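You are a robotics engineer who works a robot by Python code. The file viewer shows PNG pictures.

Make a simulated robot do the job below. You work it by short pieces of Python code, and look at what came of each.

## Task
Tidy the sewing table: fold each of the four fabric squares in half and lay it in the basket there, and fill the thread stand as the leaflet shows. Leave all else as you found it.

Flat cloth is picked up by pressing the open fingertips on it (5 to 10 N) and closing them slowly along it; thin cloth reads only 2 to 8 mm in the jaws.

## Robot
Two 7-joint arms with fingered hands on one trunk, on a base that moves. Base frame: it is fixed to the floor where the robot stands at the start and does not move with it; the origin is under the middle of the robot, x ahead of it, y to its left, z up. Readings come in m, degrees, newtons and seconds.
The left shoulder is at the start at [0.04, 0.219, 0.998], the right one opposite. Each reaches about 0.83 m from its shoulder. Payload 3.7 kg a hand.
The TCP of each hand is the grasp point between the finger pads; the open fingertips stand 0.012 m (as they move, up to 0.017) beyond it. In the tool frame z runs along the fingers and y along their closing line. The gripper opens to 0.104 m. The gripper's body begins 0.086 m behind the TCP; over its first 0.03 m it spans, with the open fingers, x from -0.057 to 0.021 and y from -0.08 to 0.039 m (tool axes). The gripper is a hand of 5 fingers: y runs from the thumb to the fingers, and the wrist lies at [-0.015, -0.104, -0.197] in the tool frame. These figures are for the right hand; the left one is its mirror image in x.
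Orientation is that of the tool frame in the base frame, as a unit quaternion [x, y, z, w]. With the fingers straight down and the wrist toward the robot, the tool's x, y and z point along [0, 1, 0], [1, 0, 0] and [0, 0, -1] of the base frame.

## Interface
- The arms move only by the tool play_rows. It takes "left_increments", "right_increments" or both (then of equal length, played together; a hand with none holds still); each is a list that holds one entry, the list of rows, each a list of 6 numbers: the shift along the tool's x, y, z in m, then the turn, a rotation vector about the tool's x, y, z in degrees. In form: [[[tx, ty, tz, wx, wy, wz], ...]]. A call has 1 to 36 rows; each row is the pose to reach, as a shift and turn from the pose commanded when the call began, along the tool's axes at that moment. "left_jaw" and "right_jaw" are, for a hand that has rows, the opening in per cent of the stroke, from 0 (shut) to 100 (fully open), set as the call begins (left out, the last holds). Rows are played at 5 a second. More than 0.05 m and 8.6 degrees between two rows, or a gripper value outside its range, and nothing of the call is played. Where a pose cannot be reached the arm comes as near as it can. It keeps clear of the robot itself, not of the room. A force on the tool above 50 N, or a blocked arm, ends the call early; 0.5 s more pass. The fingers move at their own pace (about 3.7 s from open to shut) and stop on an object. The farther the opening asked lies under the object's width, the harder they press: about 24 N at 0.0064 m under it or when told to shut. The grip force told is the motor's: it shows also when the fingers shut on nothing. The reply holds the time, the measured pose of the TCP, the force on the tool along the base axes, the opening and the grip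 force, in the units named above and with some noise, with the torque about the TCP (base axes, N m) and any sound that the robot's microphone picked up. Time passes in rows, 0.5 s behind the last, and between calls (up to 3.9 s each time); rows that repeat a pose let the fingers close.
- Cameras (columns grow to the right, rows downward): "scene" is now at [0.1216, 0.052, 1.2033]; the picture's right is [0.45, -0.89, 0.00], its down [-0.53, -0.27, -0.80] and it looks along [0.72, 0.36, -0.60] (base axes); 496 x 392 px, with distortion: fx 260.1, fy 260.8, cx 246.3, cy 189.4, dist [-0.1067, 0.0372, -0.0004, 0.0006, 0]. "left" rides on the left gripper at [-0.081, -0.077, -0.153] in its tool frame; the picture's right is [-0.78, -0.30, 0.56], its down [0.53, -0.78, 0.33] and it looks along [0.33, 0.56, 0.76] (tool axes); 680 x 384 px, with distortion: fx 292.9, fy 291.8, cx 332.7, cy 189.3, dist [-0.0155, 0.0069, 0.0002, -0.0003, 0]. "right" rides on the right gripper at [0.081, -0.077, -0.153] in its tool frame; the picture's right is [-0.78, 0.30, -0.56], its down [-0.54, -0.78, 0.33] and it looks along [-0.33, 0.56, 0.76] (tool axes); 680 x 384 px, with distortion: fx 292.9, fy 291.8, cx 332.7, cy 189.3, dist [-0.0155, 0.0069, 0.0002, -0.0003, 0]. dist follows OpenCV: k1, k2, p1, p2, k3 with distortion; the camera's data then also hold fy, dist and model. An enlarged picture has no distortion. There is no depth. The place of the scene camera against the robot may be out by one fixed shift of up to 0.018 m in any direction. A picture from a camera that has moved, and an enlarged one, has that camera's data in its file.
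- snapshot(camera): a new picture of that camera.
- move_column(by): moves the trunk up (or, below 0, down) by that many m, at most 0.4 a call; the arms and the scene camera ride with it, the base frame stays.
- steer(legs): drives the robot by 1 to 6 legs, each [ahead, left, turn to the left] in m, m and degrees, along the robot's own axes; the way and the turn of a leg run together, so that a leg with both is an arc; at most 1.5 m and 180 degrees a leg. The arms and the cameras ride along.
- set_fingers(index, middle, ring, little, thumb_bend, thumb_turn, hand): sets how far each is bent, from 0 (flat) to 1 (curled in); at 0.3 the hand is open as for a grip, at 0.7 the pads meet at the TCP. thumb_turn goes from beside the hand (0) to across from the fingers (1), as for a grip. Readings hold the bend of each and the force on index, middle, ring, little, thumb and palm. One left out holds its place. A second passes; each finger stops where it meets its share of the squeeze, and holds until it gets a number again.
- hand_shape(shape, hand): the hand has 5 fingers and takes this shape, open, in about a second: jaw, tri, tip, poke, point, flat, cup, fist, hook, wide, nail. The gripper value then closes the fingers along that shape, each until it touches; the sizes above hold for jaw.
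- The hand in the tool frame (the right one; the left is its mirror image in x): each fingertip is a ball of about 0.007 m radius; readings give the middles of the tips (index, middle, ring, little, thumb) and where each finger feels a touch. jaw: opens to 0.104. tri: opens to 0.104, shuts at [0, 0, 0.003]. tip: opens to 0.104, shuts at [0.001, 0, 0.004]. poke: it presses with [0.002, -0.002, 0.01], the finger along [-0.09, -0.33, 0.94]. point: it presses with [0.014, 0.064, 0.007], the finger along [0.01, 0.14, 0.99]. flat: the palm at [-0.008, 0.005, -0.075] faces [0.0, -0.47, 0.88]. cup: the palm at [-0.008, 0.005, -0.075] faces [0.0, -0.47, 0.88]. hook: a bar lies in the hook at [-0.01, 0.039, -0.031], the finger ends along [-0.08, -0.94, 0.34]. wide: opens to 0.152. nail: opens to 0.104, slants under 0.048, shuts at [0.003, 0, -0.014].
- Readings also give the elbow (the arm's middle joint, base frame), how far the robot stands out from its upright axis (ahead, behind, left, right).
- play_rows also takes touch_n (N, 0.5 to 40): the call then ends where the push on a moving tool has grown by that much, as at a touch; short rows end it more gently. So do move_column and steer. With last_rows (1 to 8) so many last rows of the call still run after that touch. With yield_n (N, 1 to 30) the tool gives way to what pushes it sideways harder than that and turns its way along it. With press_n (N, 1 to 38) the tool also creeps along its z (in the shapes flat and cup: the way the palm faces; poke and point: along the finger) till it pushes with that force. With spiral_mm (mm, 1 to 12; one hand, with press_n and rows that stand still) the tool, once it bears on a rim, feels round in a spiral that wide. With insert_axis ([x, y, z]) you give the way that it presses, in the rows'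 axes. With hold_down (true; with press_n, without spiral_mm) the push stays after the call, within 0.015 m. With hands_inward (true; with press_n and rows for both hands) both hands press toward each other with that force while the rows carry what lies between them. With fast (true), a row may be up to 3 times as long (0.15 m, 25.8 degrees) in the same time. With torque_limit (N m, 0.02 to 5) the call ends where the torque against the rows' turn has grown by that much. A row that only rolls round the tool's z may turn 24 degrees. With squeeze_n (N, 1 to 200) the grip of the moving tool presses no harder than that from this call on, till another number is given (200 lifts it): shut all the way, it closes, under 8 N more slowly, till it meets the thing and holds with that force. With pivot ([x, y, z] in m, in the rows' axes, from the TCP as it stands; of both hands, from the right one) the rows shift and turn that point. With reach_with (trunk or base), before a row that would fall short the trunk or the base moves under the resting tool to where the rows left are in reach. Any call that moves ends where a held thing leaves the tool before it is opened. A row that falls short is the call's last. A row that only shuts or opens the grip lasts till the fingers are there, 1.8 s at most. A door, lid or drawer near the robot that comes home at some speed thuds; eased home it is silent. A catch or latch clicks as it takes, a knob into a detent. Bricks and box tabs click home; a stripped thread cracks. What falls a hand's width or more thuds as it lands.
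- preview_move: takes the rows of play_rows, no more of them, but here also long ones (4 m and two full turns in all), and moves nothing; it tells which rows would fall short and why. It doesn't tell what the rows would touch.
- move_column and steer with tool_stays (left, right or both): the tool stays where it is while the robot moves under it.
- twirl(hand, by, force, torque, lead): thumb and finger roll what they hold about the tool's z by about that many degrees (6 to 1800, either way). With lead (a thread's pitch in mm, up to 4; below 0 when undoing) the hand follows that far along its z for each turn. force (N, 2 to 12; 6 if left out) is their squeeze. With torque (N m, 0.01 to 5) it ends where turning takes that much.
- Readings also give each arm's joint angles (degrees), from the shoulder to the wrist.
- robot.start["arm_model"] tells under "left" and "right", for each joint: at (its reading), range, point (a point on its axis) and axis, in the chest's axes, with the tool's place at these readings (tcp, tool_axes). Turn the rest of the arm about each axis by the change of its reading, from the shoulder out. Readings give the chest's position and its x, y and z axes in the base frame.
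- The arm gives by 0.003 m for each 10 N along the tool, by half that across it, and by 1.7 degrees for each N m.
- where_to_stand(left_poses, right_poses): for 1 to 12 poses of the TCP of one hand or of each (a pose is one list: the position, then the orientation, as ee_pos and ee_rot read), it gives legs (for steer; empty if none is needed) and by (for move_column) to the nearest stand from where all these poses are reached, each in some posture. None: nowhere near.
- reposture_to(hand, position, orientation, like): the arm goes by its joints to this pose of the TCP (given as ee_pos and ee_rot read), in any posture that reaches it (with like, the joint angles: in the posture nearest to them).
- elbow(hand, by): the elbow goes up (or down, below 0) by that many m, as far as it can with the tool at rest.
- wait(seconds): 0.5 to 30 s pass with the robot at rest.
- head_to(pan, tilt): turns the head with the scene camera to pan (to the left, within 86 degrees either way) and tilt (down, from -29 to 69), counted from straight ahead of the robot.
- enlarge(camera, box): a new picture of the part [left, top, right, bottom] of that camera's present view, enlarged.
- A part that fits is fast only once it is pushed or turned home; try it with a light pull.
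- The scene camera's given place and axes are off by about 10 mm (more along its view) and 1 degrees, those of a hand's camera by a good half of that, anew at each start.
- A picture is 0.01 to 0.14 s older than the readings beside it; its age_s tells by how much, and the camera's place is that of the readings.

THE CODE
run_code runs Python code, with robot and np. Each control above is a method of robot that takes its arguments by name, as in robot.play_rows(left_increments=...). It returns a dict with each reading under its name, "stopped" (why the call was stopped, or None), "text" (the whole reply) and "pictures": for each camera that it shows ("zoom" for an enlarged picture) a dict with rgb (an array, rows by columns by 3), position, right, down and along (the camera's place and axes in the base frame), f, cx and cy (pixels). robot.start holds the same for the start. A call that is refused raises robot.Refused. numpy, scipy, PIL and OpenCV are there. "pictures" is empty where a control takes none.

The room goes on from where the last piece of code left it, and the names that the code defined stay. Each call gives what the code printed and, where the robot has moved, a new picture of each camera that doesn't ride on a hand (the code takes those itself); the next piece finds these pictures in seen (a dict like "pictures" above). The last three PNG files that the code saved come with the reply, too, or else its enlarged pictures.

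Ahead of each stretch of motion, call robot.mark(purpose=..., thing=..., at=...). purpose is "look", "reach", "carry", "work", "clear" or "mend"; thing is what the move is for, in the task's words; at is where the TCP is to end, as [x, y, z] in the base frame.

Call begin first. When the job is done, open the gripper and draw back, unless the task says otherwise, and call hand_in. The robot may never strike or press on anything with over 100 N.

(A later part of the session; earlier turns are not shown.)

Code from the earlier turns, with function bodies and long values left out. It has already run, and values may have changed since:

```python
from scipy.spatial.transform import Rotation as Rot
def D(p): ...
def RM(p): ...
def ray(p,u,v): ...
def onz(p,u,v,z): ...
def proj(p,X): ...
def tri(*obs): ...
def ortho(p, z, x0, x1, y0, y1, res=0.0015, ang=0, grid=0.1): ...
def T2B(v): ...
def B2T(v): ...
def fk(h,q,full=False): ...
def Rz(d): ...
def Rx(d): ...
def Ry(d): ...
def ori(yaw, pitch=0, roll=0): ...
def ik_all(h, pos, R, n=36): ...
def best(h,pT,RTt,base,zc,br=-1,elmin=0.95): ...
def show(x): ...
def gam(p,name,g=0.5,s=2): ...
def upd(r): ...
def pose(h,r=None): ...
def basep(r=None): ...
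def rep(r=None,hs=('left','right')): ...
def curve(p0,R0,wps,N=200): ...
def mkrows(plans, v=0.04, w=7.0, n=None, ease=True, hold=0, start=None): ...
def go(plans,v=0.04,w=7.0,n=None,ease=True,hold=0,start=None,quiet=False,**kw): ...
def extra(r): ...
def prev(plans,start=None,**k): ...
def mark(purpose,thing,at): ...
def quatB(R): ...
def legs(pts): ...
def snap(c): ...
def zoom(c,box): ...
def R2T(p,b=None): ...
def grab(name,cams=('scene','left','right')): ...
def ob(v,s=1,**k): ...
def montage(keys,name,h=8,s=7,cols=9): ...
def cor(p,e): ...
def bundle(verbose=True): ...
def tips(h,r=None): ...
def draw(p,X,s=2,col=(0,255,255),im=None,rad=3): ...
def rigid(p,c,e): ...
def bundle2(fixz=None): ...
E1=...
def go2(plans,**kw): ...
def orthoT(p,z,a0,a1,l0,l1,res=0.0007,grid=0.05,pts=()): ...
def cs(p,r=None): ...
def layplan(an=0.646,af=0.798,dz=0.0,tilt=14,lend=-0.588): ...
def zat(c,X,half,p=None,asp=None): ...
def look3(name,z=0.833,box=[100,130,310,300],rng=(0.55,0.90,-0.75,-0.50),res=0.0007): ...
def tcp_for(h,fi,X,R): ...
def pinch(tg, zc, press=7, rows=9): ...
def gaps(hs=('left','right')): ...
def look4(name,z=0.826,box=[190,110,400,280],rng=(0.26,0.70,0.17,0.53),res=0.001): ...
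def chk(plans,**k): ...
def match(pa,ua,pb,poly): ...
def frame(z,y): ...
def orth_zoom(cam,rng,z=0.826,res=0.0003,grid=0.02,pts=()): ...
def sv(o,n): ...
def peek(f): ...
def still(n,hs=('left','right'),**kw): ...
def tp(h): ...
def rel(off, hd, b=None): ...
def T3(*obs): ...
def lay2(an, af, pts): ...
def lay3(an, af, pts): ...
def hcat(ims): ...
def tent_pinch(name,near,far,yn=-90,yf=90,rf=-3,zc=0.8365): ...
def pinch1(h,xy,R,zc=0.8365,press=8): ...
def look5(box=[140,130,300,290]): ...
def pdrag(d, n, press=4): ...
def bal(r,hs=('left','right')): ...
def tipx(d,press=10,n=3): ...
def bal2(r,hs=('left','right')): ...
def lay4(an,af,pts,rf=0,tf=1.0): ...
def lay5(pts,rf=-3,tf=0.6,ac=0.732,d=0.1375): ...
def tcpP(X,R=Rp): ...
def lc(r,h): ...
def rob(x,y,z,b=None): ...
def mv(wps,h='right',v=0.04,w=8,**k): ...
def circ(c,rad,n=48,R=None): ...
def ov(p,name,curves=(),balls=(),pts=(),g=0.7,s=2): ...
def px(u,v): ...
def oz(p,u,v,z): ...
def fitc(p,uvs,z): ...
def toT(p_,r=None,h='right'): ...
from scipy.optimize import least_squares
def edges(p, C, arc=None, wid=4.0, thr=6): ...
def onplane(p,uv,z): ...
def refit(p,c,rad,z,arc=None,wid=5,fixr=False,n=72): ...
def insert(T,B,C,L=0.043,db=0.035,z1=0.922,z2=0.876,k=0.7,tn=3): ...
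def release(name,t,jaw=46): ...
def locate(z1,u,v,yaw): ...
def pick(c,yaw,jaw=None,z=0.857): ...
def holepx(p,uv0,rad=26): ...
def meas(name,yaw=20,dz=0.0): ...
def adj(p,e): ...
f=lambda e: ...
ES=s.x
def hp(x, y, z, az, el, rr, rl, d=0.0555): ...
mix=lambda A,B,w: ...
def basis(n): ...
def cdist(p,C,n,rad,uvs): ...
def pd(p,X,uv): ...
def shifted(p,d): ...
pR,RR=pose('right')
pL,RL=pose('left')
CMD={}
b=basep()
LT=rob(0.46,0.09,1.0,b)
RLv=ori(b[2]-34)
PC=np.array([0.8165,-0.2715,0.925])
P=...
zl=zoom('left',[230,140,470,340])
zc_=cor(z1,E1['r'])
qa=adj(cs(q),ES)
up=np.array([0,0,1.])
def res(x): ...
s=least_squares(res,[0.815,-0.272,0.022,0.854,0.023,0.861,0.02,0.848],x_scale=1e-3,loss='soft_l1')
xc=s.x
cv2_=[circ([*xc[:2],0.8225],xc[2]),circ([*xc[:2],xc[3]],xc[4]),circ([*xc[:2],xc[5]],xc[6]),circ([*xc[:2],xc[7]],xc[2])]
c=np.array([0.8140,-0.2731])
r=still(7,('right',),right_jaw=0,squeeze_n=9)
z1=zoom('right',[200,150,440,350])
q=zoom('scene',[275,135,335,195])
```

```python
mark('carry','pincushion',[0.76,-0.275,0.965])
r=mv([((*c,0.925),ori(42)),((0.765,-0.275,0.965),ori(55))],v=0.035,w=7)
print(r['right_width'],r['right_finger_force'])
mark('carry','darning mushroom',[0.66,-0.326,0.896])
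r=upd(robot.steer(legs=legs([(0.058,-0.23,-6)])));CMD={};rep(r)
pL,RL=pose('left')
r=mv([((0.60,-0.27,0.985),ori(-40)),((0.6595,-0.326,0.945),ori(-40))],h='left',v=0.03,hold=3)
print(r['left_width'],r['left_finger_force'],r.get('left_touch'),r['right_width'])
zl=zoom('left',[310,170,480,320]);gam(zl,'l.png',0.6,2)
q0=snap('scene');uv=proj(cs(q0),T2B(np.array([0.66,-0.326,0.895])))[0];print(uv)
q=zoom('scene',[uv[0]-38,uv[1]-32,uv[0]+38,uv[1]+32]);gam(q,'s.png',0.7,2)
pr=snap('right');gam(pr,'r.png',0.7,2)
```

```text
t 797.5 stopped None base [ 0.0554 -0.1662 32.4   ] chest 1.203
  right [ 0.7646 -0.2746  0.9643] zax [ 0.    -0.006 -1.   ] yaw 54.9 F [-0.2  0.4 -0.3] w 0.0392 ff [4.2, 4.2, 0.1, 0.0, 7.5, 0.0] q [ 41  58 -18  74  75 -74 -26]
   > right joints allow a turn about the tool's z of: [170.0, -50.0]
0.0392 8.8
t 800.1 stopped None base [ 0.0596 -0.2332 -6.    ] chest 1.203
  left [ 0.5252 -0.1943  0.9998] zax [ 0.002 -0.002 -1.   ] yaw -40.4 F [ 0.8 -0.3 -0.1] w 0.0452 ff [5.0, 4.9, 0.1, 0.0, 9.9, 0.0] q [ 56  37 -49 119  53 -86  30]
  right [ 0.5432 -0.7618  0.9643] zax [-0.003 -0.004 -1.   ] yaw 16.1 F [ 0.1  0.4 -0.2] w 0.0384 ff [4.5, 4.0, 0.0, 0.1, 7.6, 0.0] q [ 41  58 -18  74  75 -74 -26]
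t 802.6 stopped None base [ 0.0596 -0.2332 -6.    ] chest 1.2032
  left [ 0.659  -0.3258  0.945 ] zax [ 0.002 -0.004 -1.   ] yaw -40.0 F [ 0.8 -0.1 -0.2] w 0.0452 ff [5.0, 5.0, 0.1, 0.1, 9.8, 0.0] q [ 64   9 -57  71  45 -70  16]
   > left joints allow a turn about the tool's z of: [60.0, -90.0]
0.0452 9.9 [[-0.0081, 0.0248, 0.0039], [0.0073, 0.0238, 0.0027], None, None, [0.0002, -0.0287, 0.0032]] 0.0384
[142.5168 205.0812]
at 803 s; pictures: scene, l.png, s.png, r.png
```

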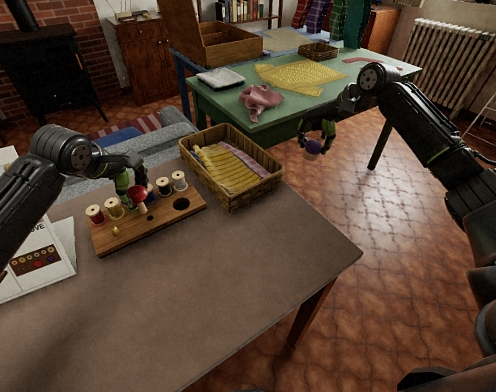

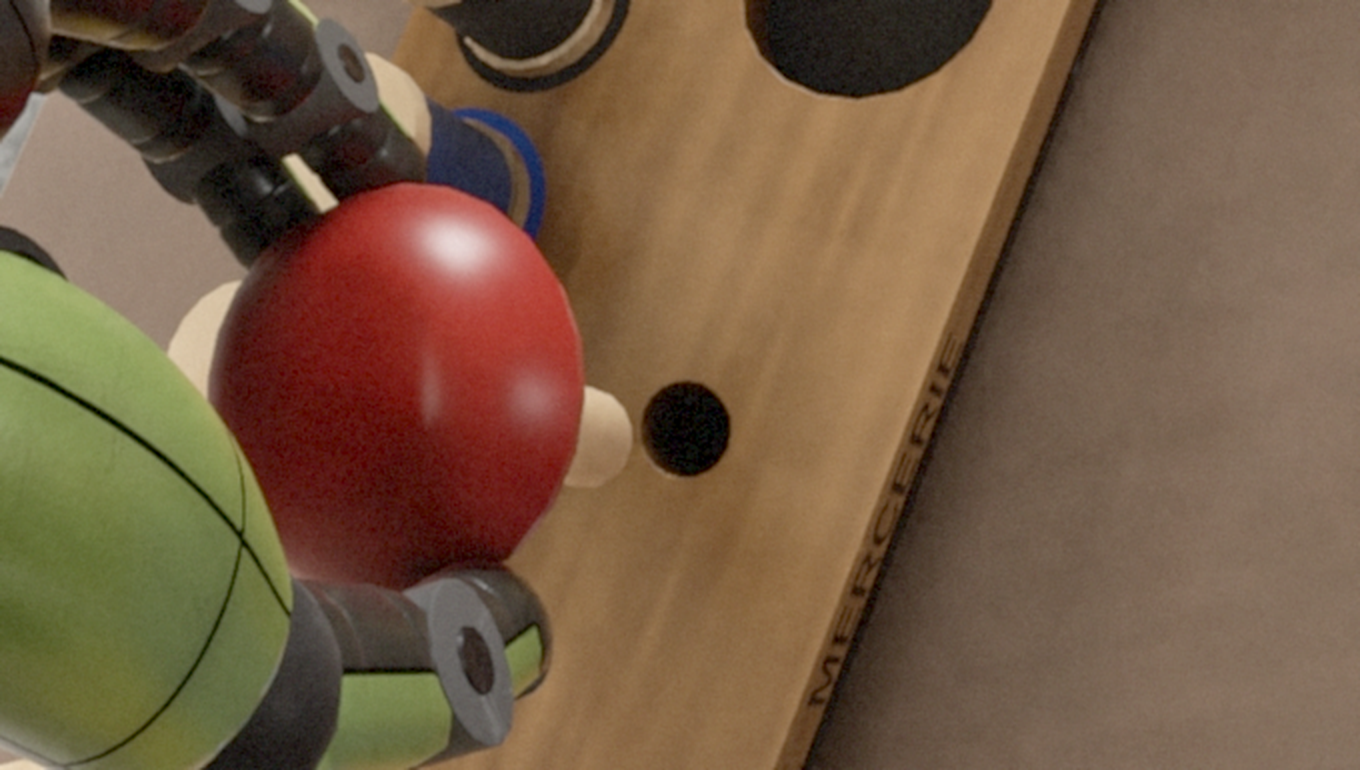

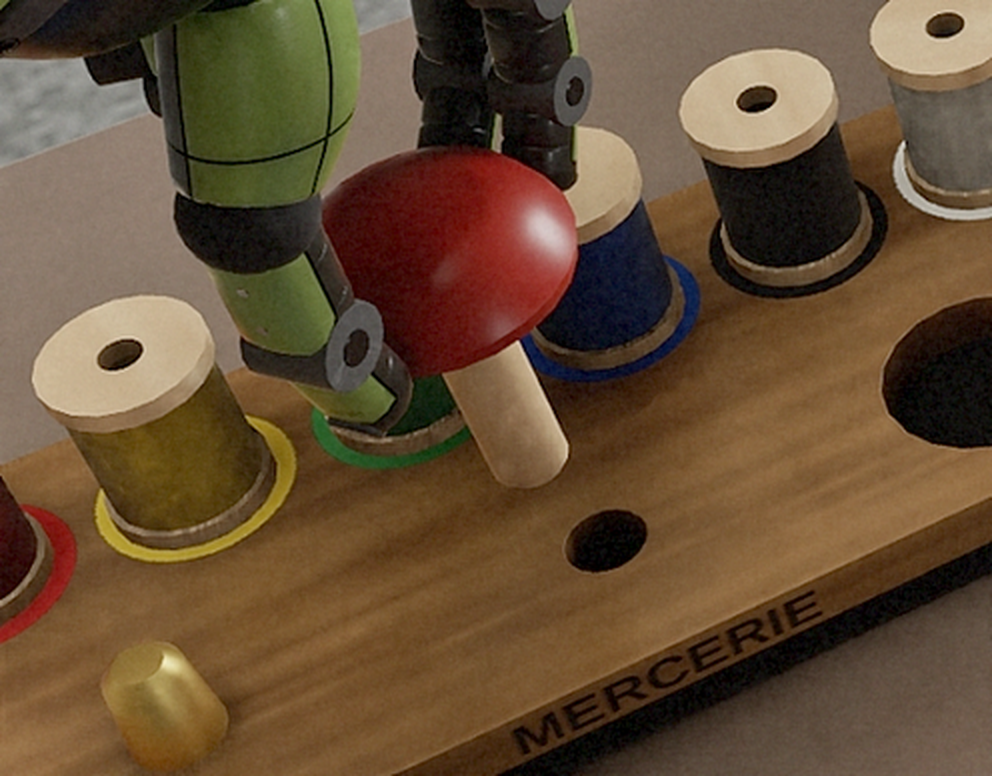

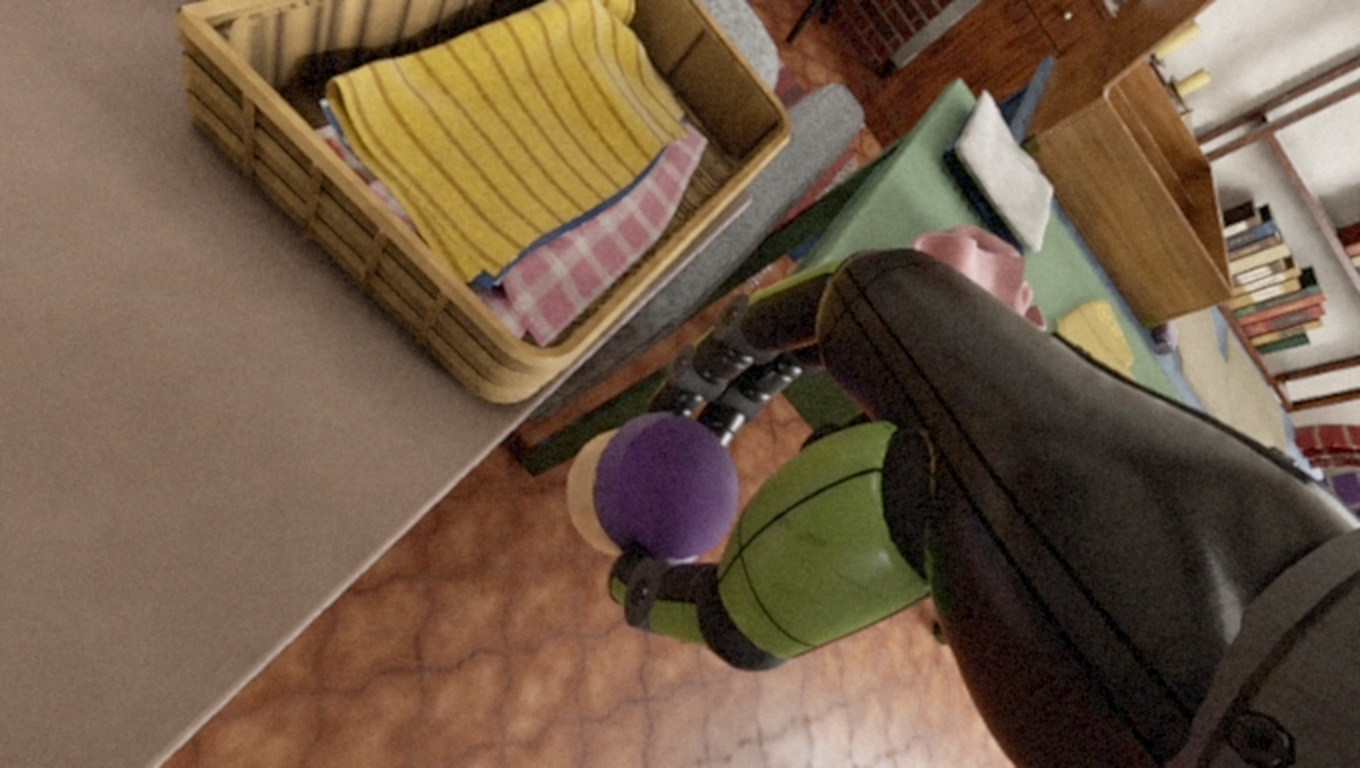

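```python
cl=cor(zl,E1['l']);qc=cs(q);pL,RL=pose('left')
hl=refit(cl,oz(cl,686,428,0.846),0.0084,0.846,wid=4);hs=refit(qc,oz(qc,606,540,0.846),0.0084,0.846,wid=4);print(hl[0],hl[1],hs[0],hs[1])
inv=lambda uv:[((u+0.5)*2-0.5,(v+0.5)*2-0.5) for u,v in uv]
def ldist(p,A,B,rad,uvs):
    o=[]
    for w in uvs:
        o_,d=ray(p,*px(*w));A_,B_=T2B(np.array(A)),T2B(np.array(B));n=np.cross(d,B_-A_);n/=np.linalg.norm(n)
        o.append((abs((A_-o_)@n)-rad)*p['f']/np.linalg.norm(A_-o_))
    return np.array(o)
def resm(x):
    C=x[:3];n=np.array([x[3],x[4],1]);n/=np.linalg.norm(n);Hc=x[5:8];qa=cor(qc,np.r_[0,0,x[10],x[8],x[9],0]);rs,re,rh,Ls=x[11:15];E_=C-n*Ls
    o=[cdist(cl,C,n,0.026,[(583,385),(575,330),(555,275),(520,228),(575,455),(545,515)]),
       cdist(cl,C+n*0.0045,n,0.026,[(420,183),(360,195)]),
       cdist(cl,E_,n,re,[(633,437),(626,410),(626,462)]),ldist(cl,C,E_,rs,[(587,386),(572,487)]),
       0.4*cdist(cl,Hc,up,rh,inv(hl[2][::3])),0.4*cdist(qa,Hc,up,rh,inv(hs[2][::3])),
       cdist(qa,E_,n,re,[(560,473),(540,485),(520,489)]),ldist(qa,C,E_,rs,[(444,376),(492,468),(521,341),(564,436)]),
       cdist(qa,C,n,0.026,[(578,255),(565,295),(530,334),(480,362),(430,377)]),
       [(Hc[2]-0.847)/0.002,((RL.T@(C-pL))[2]-0.005)/0.0015,(Ls-0.060)/0.0007,x[10]/0.008,(rs-0.0075)/0.0003,(re-0.0069)/0.0004],x[8:10]/0.02]
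    return np.concatenate(o)
x0=np.r_[pL+[0,0,-0.005],0,0,hl[0],0.846,0,0,0,0.0075,0.0069,0.0084,0.06]
s=least_squares(resm,x0,x_scale=np.r_[[1e-3]*3,.02,.02,[1e-3]*3,.005,.005,.005,[3e-4]*4],loss='soft_l1');xm=s.x;print(xm.round(4));print(s.fun.round(1))
Cc=xm[:3];nn=np.array([xm[3],xm[4],1]);nn/=np.linalg.norm(nn);Ee=Cc-nn*xm[14];Hc=xm[5:8]
print('cap',Cc,'end',Ee,'hole',Hc,'in tool',RL.T@(Cc-pL),'tilt deg',np.degrees(xm[3:5]))
qa=cor(qc,np.r_[0,0,xm[10],xm[8],xm[9],0]);cv=[circ(Cc,0.026,R=basis(nn)),circ(Ee,xm[12],R=basis(nn)),circ(Hc,xm[13])]
ov(cl,'l.png',curves=cv);ov(qa,'s.png',curves=cv)
```

```text
[ 0.662  -0.3346] 0.00831560169686224 [ 0.6556 -0.3303] 0.008448589683154258
[ 0.6588 -0.3245  0.9383 -0.0409  0.0433  0.6615 -0.3345  0.8472  0.0103  0.005  -0.0068  0.0078  0.007   0.0084  0.0599]
[-0.3 -1.3 -0.6  0.6  1.  -0.2  0.4 -2.7  0.   1.2 -0.7  0.1  0.4 -0.  -0.2 -0.3 -0.3 -0.3 -0.3 -0.3 -0.3 -0.2 -0.1  0.  -0.   0.1 -0.1 -0.  -0.1 -0.2 -0.2
  0.  -0.  -0.   0.   0.  -0.   0.2  0.2  0.2  0.2  0.2  0.3  0.4  0.4  0.4  0.3  0.2  0.2  0.1 -0.  -0.1 -0.1 -0.  -0.   0.1  0.2  0.1  0.1  0.2  0.2 -0.
 -0.4  0.3  0.   0.   0.7 -0.6  0.4  0.6  0.4 -0.4 -0.2  0.1  1.1 -0.2 -0.8  0.8  0.3  0.5  0.3]
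cap [ 0.6588 -0.3245  0.9383] end [ 0.6613 -0.3271  0.8785] hole [ 0.6615 -0.3345  0.8472] in tool [ 0.0008 -0.0009  0.0067] tilt deg [-2.3438  2.4815]
at 803 s; pictures: l.png, s.png
```

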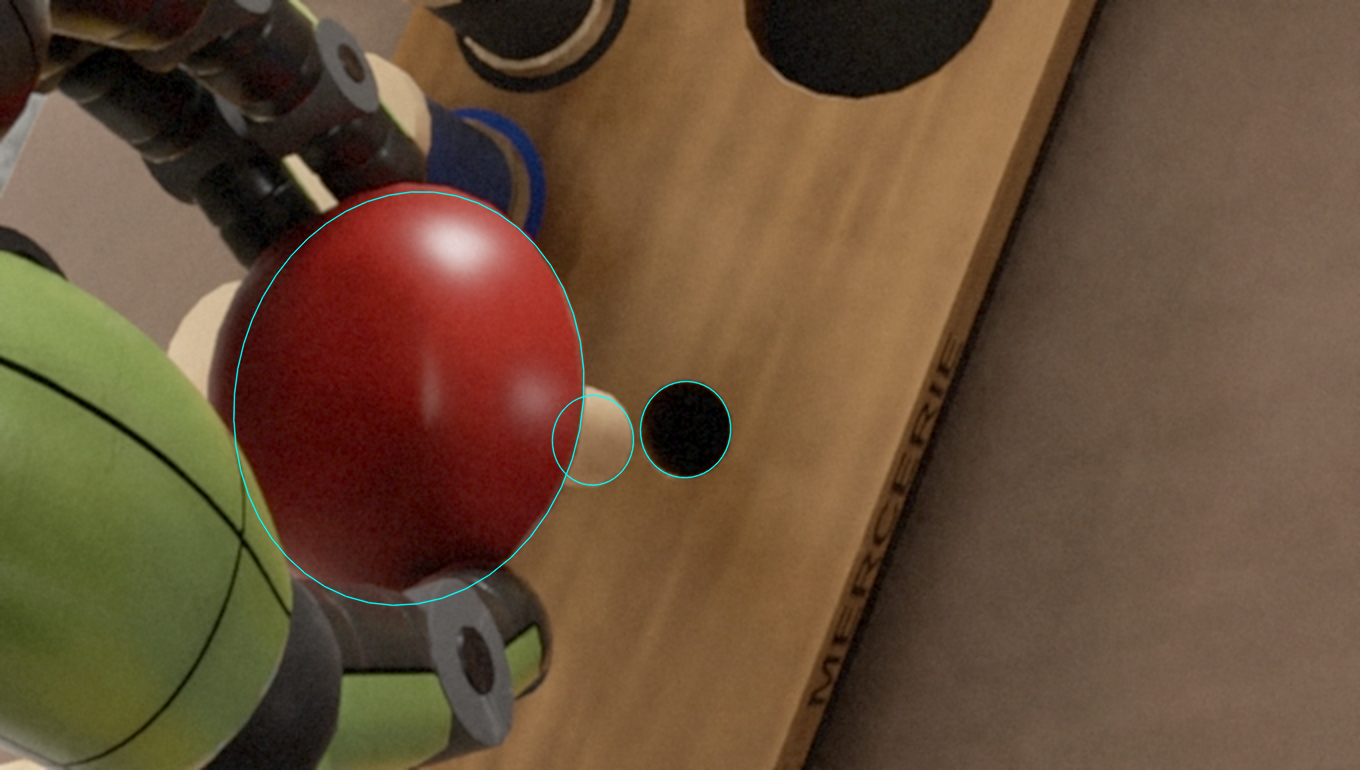

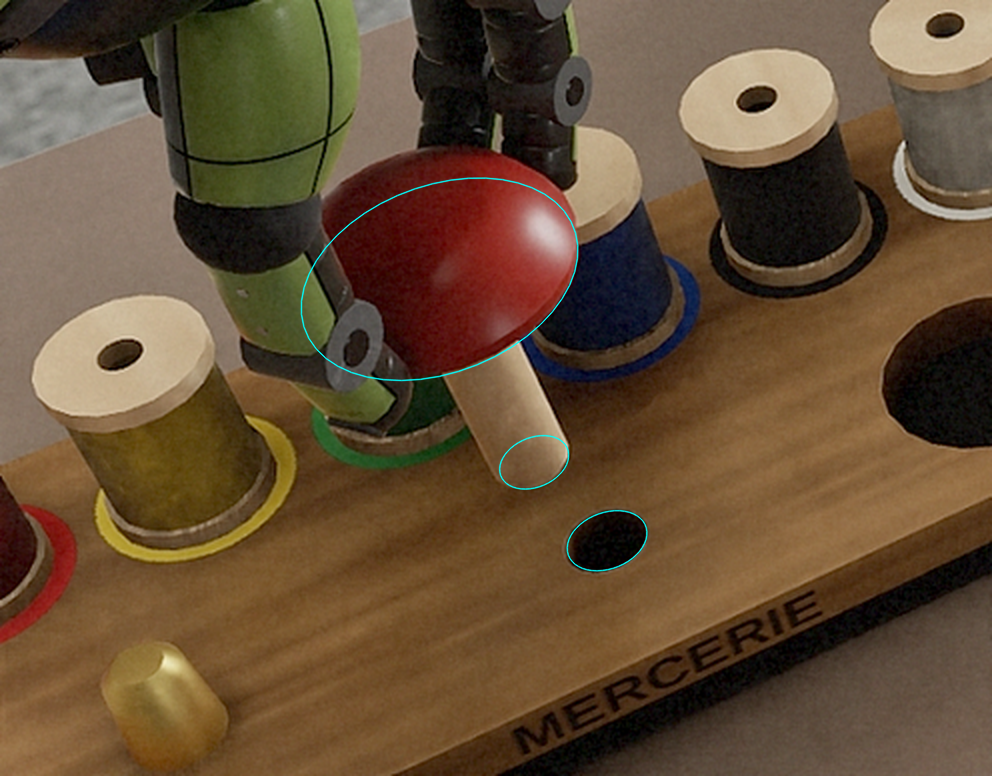

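```python
dR=Rot.align_vectors([[0,0,1.]],[nn])[0].as_matrix();Rm=dR@RL
eT=RL.T@(Ee-pL)
pm=np.array([Hc[0],Hc[1],0.8535])-Rm@eT
CMD['left']=None
r=mv([(pm+[0,0,0.012],Rm),(pm,Rm)],h='left',v=0.008,w=2.5,hold=2)
pL2,RL2=pose('left');print('end',pL2+RL2@eT)
zl=zoom('left',[340,205,440,285]);cl=cor(zl,E1['l'])
q=zoom('scene',[125,200,175,240]);qa=cor(cs(q),np.r_[0,0,xm[10],xm[8],xm[9],0])
cv=[circ(pL2+RL2@eT,xm[12]),circ(Hc,xm[13])]
ov(cl,'l.png',curves=cv,g=0.6);ov(qa,'s.png',curves=cv)
```

```text
t 804.3 stopped None base [ 0.0596 -0.2332 -6.    ] chest 1.2032
  left [ 0.6625 -0.3361  0.9198] zax [-0.035  0.041 -0.999] yaw -40.0 F [ 0.8 -0.4 -0.1] w 0.0452 ff [4.9, 5.0, 0.0, 0.0, 9.9, 0.1] q [ 64   5 -58  64  45 -69  14]
   > left joints allow a turn about the tool's z of: [50.0, -80.0]
end [ 0.6623 -0.3344  0.8533]
at 804 s; pictures: scene, l.png, s.png
```

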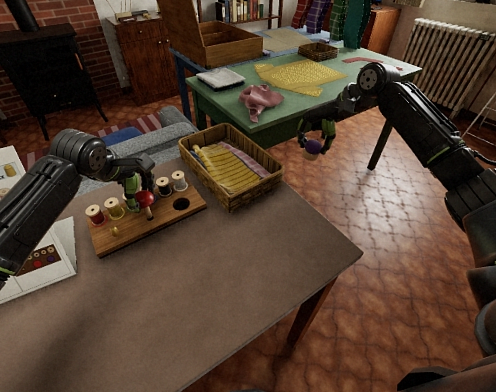

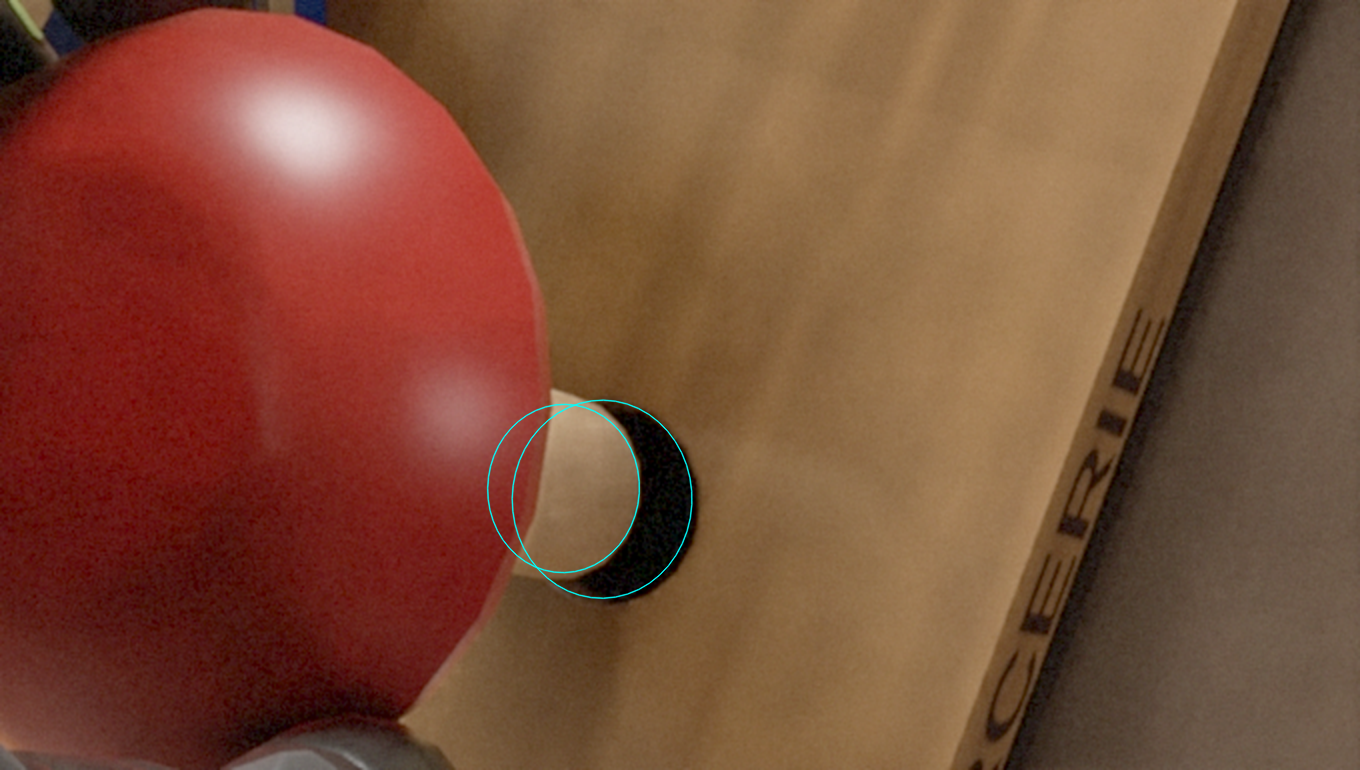

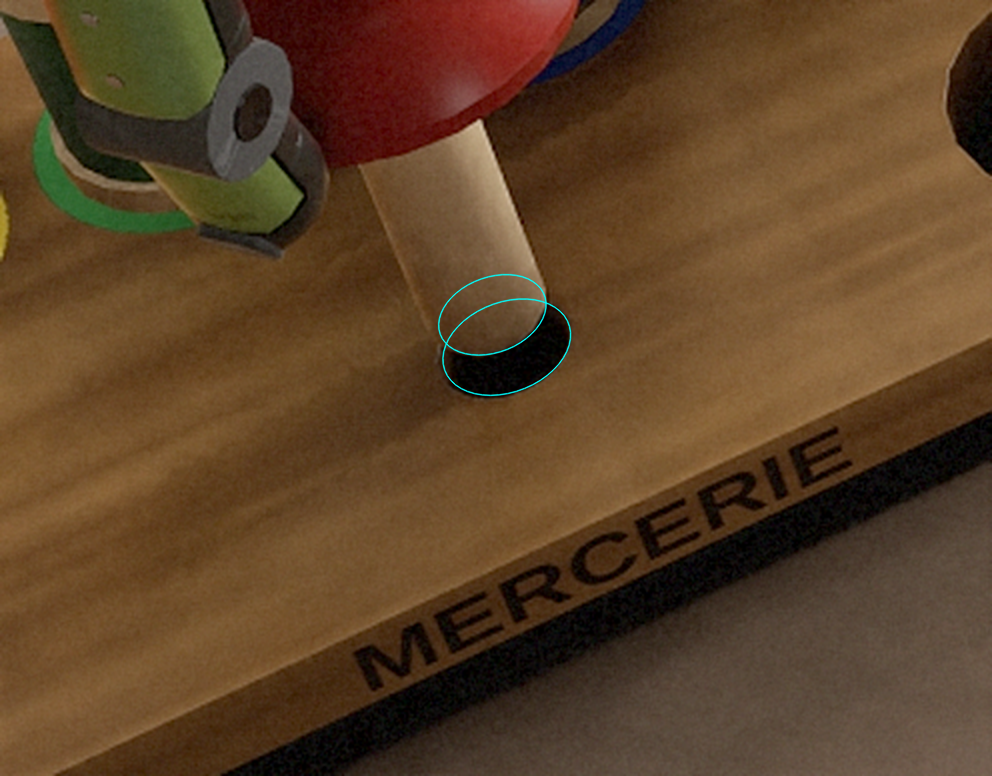

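```python
pc=CMD['left'][0]+np.array([-0.0009,0,0])
r=mv([(pc+[0,0,-0.003],Rm),(pc+[0,0,-0.028],Rm)],h='left',v=0.003,ease=False,touch_n=3)
pL2,RL2=pose('left');print('end',pL2+RL2@eT,r['left_finger forces'],r.get('left_touch'))
zl=zoom('left',[310,170,480,320]);gam(zl,'l.png',0.6,2)
q=zoom('scene',[110,175,186,239]);gam(q,'s.png',0.7,2)
```

```text
t 805.6 stopped stopped in row 4 (left hand): the force on the tool changed by as much as was asked; the commanded pose now lies on the row's line, as far along as the tool got base [ 0.0596 -0.2332 -6.    ] chest 1.2032
  left [ 0.6622 -0.3369  0.9153] zax [-0.035  0.041 -0.999] yaw -40.0 F [ 1.1 -0.1  0. ] w 0.0316 ff [0.0, 0.2, 0.0, 0.0, 0.0, 0.1] q [ 64   5 -58  63  45 -68  14]
   > left joints allow a turn about the tool's z of: [50.0, -80.0]
   > stopped in row 4 (left hand): the force on the tool changed by as much as was asked; the commanded pose now lies on the row's line, as far along as the tool got
end [ 0.662  -0.3353  0.8488] [0.0, 0.2, 0.0, 0.0, 0.0, 0.1] None
at 807 s; pictures: scene, l.png, s.png
```

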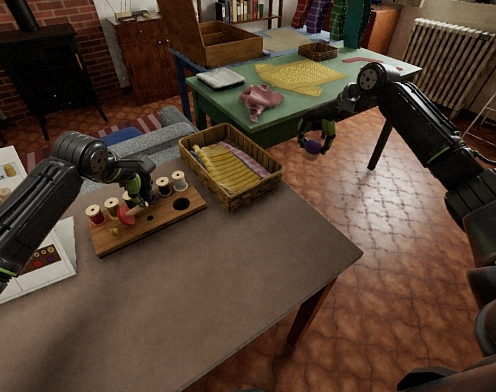

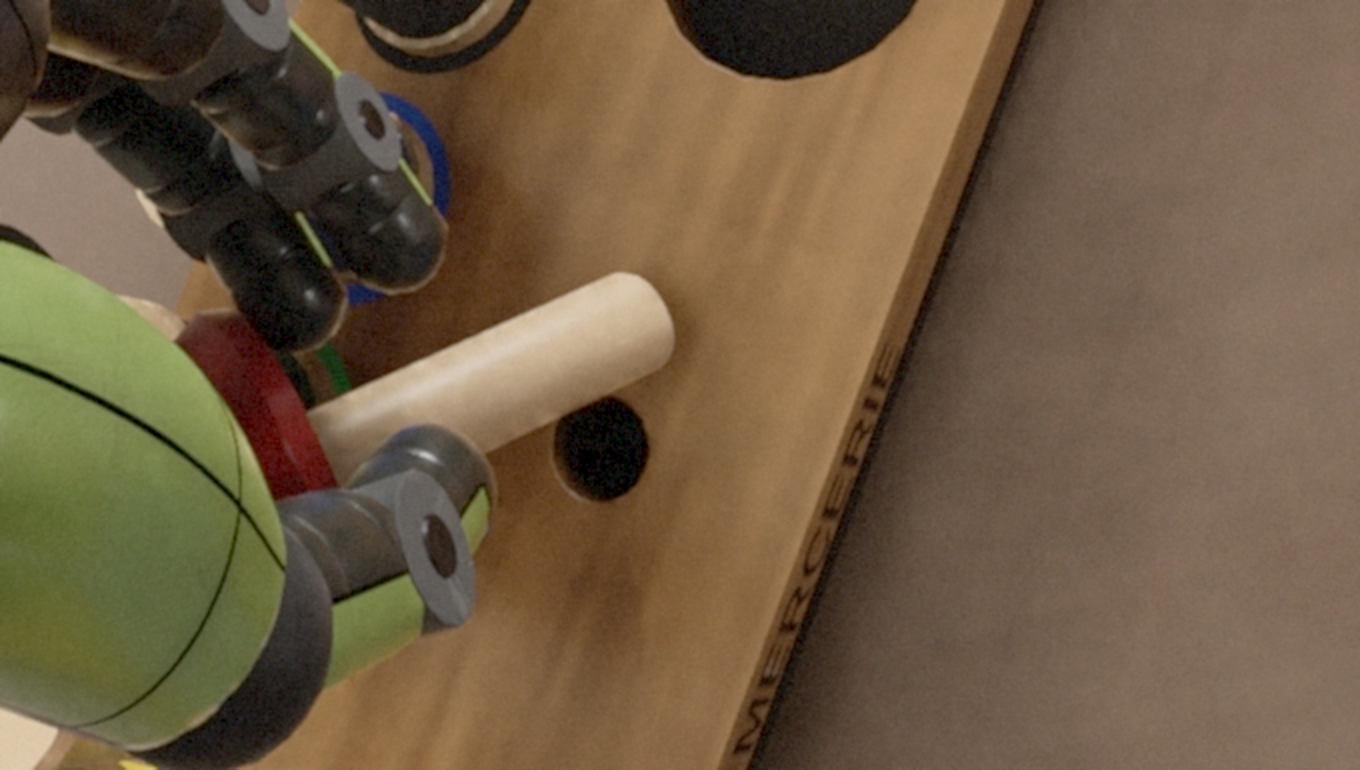

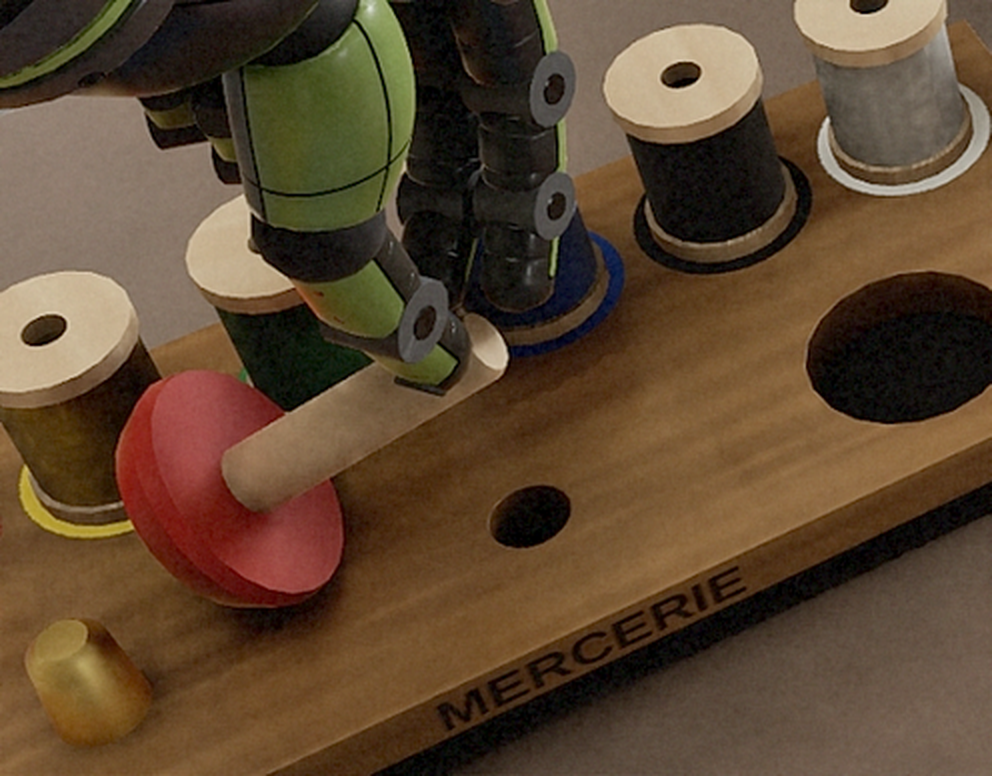

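```python
print(r['text'][-700:])
r=upd(robot.wait(seconds=1.0));rep(r);print(r['left_fingertips'],r['right_width'],r['right_finger_force'])
zl=snap('left');gam(zl,'l.png',0.6,2)
q=zoom('scene',[90,170,200,260]);gam(q,'s.png',0.7,2)
```

```text
0.0067, 0.0213, 0.0035], [-0.0081, 0.0197, 0.0032], -, -, [0.0001, -0.0237, 0.004]]
right_joint angles: [41.0, 58.4, -18.3, 74.8, 74.7, -74.1, -26.2]
right_elbow: [0.6861, -0.3118, 1.0871]
left joints allow a turn about the tool's z of: [50.0, -80.0]
trunk travel left (down, up): [-0.44, 0.031]
robot x, y, heading: [0.2213, -0.0947, 46.5]
stands out: [0.67, 0.31, 0.31, 0.57]
chest position: [0.2242, -0.0954, 1.2032]
chest axes: [[0.6916, 0.7223, -0.0032], [-0.7223, 0.6916, 0.0023], [0.0038, 0.0007, 1.0]]
head pan, tilt: [-28.0, 45.0]
stopped in row 4 (left hand): the force on the tool changed by as much as was asked; the commanded pose now lies on the row's line, as far along as the tool got
t 807.8 stopped None base [ 0.0596 -0.2332 -6.    ] chest 1.2032
  left [ 0.6622 -0.3367  0.9155] zax [-0.035  0.041 -0.999] yaw -40.0 F [ 0.8 -0.  -0.1] w 0.0 ff [0.0, 0.0, 0.0, 0.0, 0.0, 0.0] q [ 64   5 -58  63  45 -68  14]
  right [ 0.5433 -0.7614  0.9644] zax [-0.004 -0.004 -1.   ] yaw 16.1 F [ 0.2  0.3 -0.2] w 0.0384 ff [4.5, 4.3, 0.1, 0.0, 7.8, 0.0] q [ 41  58 -18  75  75 -74 -26]
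[[-0.0089, 0.002, 0.0044], [0.0078, 0.0022, 0.0032], [0.0252, -0.0083, -0.0595], [0.0362, -0.0079, -0.0662], [0.0003, -0.0036, 0.0017]] 0.0384 9.3
at 808 s; pictures: scene, l.png, s.png
```

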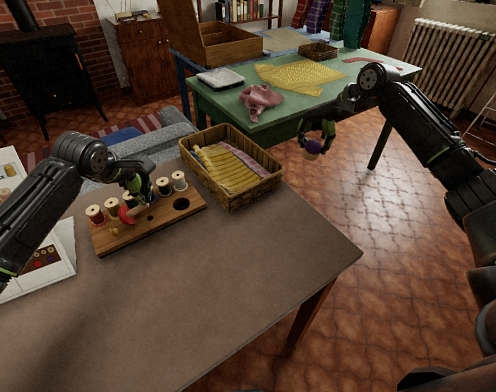

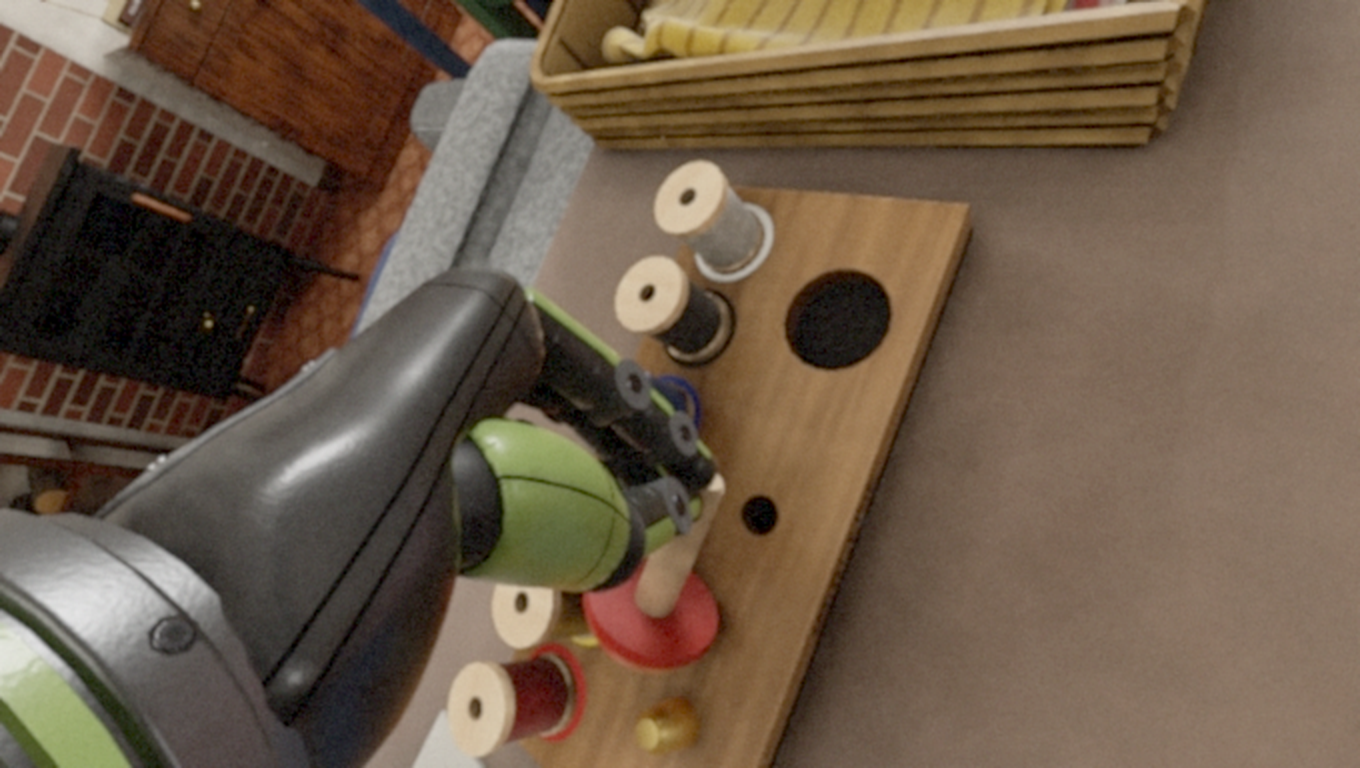

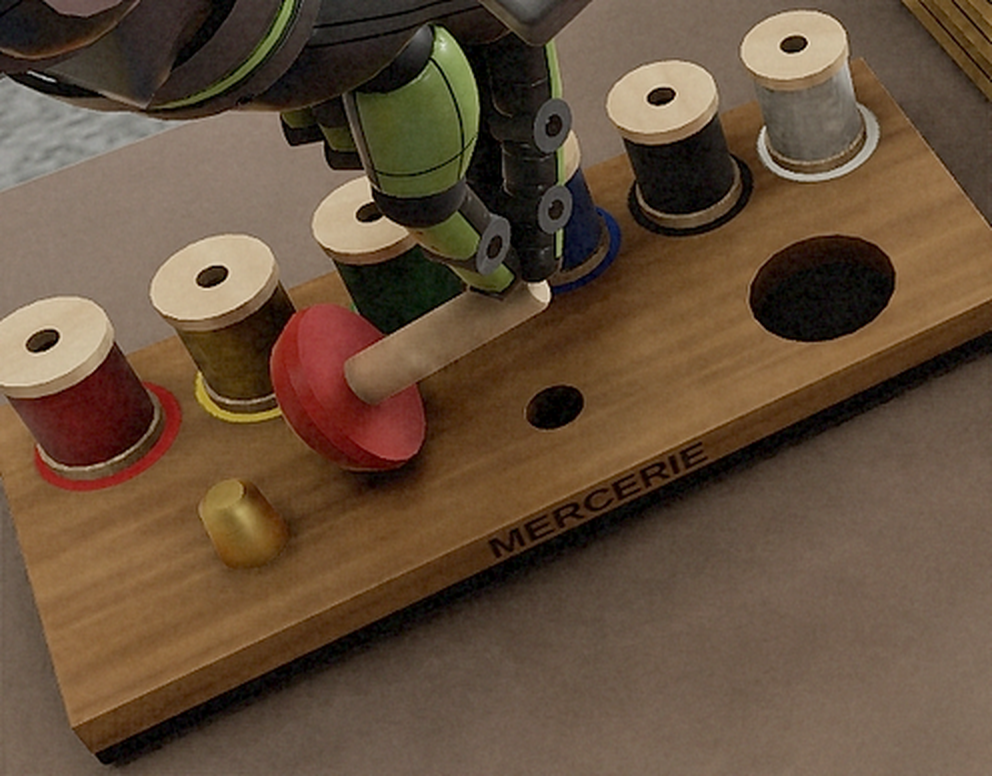

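```python
cl=cor(zl,E1['l']);qa=cor(cs(q),np.r_[0,0,xm[10],xm[8],xm[9],0])
def sph(az,el): return np.array([np.cos(el)*np.cos(az),np.cos(el)*np.sin(az),np.sin(el)])
def resd(x):
    C=x[:3];n=sph(x[3],x[4]);E_=C+n*0.06
    return np.concatenate([1.5*cdist(cl,C,n,0.026,[(600,632),(640,664),(690,660),(718,620),(705,582)]),1.5*ldist(cl,C,E_,0.0078,[(637,590),(681,595),(712,520)]),
      cdist(qa,C,n,0.026,[(330,304),(303,325),(300,370),(330,425),(375,457),(410,458),(426,425),(412,380),(370,325)]),pd(qa,E_,(540,296)),ldist(qa,C,E_,0.0078,[(360,354),(440,307),(400,393),(520,324)])])
s=least_squares(resd,[0.675,-0.28,0.865,-np.pi/2,0.6],x_scale=[1e-3]*3+[.02,.02],loss='soft_l1');xd=s.x;print(xd[:3],np.degrees(xd[3:]),s.fun.round(1))
Cd=xd[:3];nd=sph(xd[3],xd[4]);Ed=Cd+nd*0.06;print('end',Ed)
tl=np.array([B2T(t) for t in tips('left')])
for t in tl[[0,1,4]]:
    s_=np.clip((t-Cd)@nd,0,0.06);print(t,'gap',np.linalg.norm(t-Cd-nd*s_)-0.0078-0.0075,s_)
cv=[circ(Cd,0.026,R=basis(nd)),circ(Ed,0.007,R=basis(nd)),circ(Cd,0.0078,R=basis(nd))]
ov(cl,'l.png',curves=cv,g=0.6);ov(qa,'s.png',curves=cv,balls=[(T2B(t),0.007) for t in tl[[0,1,4]]])
```

```text
[ 0.6752 -0.2891  0.8756] [-107.165    24.3139] [-1.   1.6 -1.7  0.9  3.6 -0.8  0.9 -0.9  1.3 -1.   1.2  1.4 -0.3 -0.9 -0.3 -1.1 -0.3 -3.  -4.7  0.7  1.  -0.6 -0.7]
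end [ 0.6591 -0.3414  0.9003]
[ 0.6578 -0.3446  0.9109] gap -0.004121094118579921 0.06
[ 0.6688 -0.332   0.9123] gap 0.0017420756933205477 0.054145208899276404
[ 0.6596 -0.334   0.914 ] gap 0.00021659049299403883 0.05915222576836746
at 808 s; pictures: l.png, s.png
```

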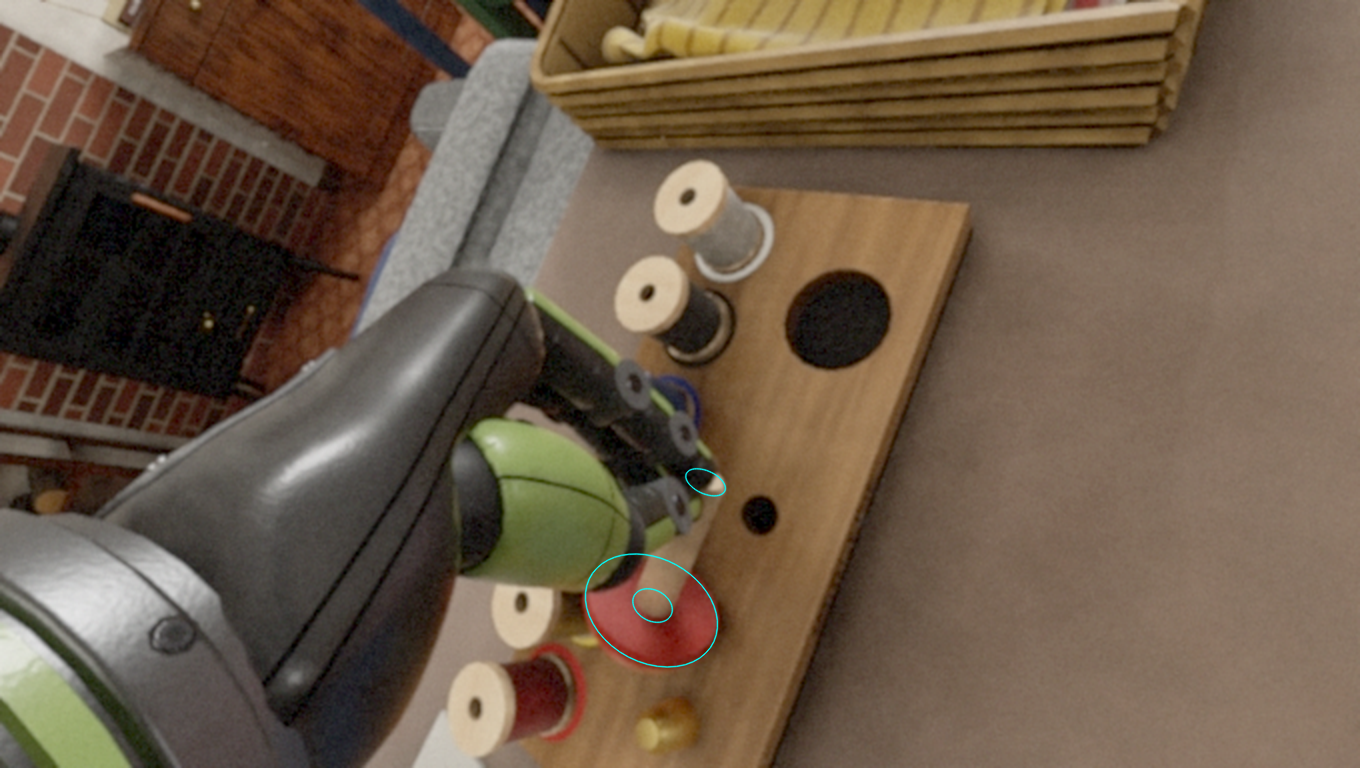

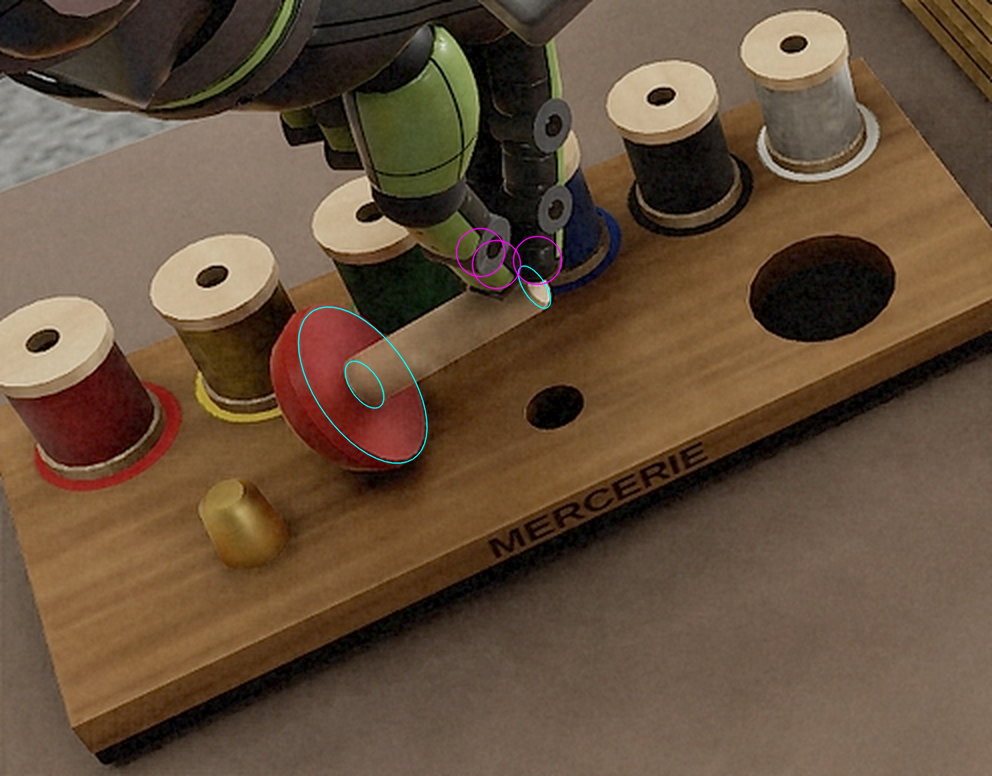

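```python
CMD={};pL,RL=pose('left');pR,RR=pose('right')
PS=np.array([0.47,-0.56])
mark('mend','pincushion',[*PS,0.857])
P={'left':[(pL+[0,0,0.015],RL),(pL+[-0.005,0.005,0.05],ori(-40)),(pL+[-0.03,0.05,0.085],ori(-40))],
   'right':[(pR+[-0.015,0.05,-0.003],RR),(np.array([0.485,-0.60,0.93]),ori(20)),(np.array([*PS,0.872]),ori(20))]}
chk(P,v=0.025)
r=go2(P,v=0.025,hold=2)
zl=snap('left');gam(zl,'l.png',0.6,2)
q=zoom('scene',[90,170,200,260]);gam(q,'s.png',0.7,2)
z1=zoom('right',[200,150,440,350]);gam(z1,'r.png',0.7,2)
```

```text
t 810.8 stopped None base [ 0.0596 -0.2332 -6.    ] chest 1.203
  left [ 0.632  -0.286   1.0008] zax [-0.006  0.002 -1.   ] yaw -39.9 F [ 0.5 -0.1 -0.1] w 0.0 ff [0.0, 0.0, 0.0, 0.1, 0.0, 0.1] q [ 65  16 -53  85  48 -80  19]
  right [ 0.4699 -0.5596  0.8716] zax [-0.003  0.001 -1.   ] yaw 19.8 F [-0.1  0.6 -0.1] w 0.0384 ff [4.4, 4.2, 0.0, 0.0, 7.8, 0.0] q [ 15  57 -22 115  54 -62   8]
   > left joints allow a turn about the tool's z of: [80.0, -120.0]
   > right joints allow a turn about the tool's z of: [80.0, -190.0]
at 811 s; pictures: scene, l.png, s.png, r.png
```

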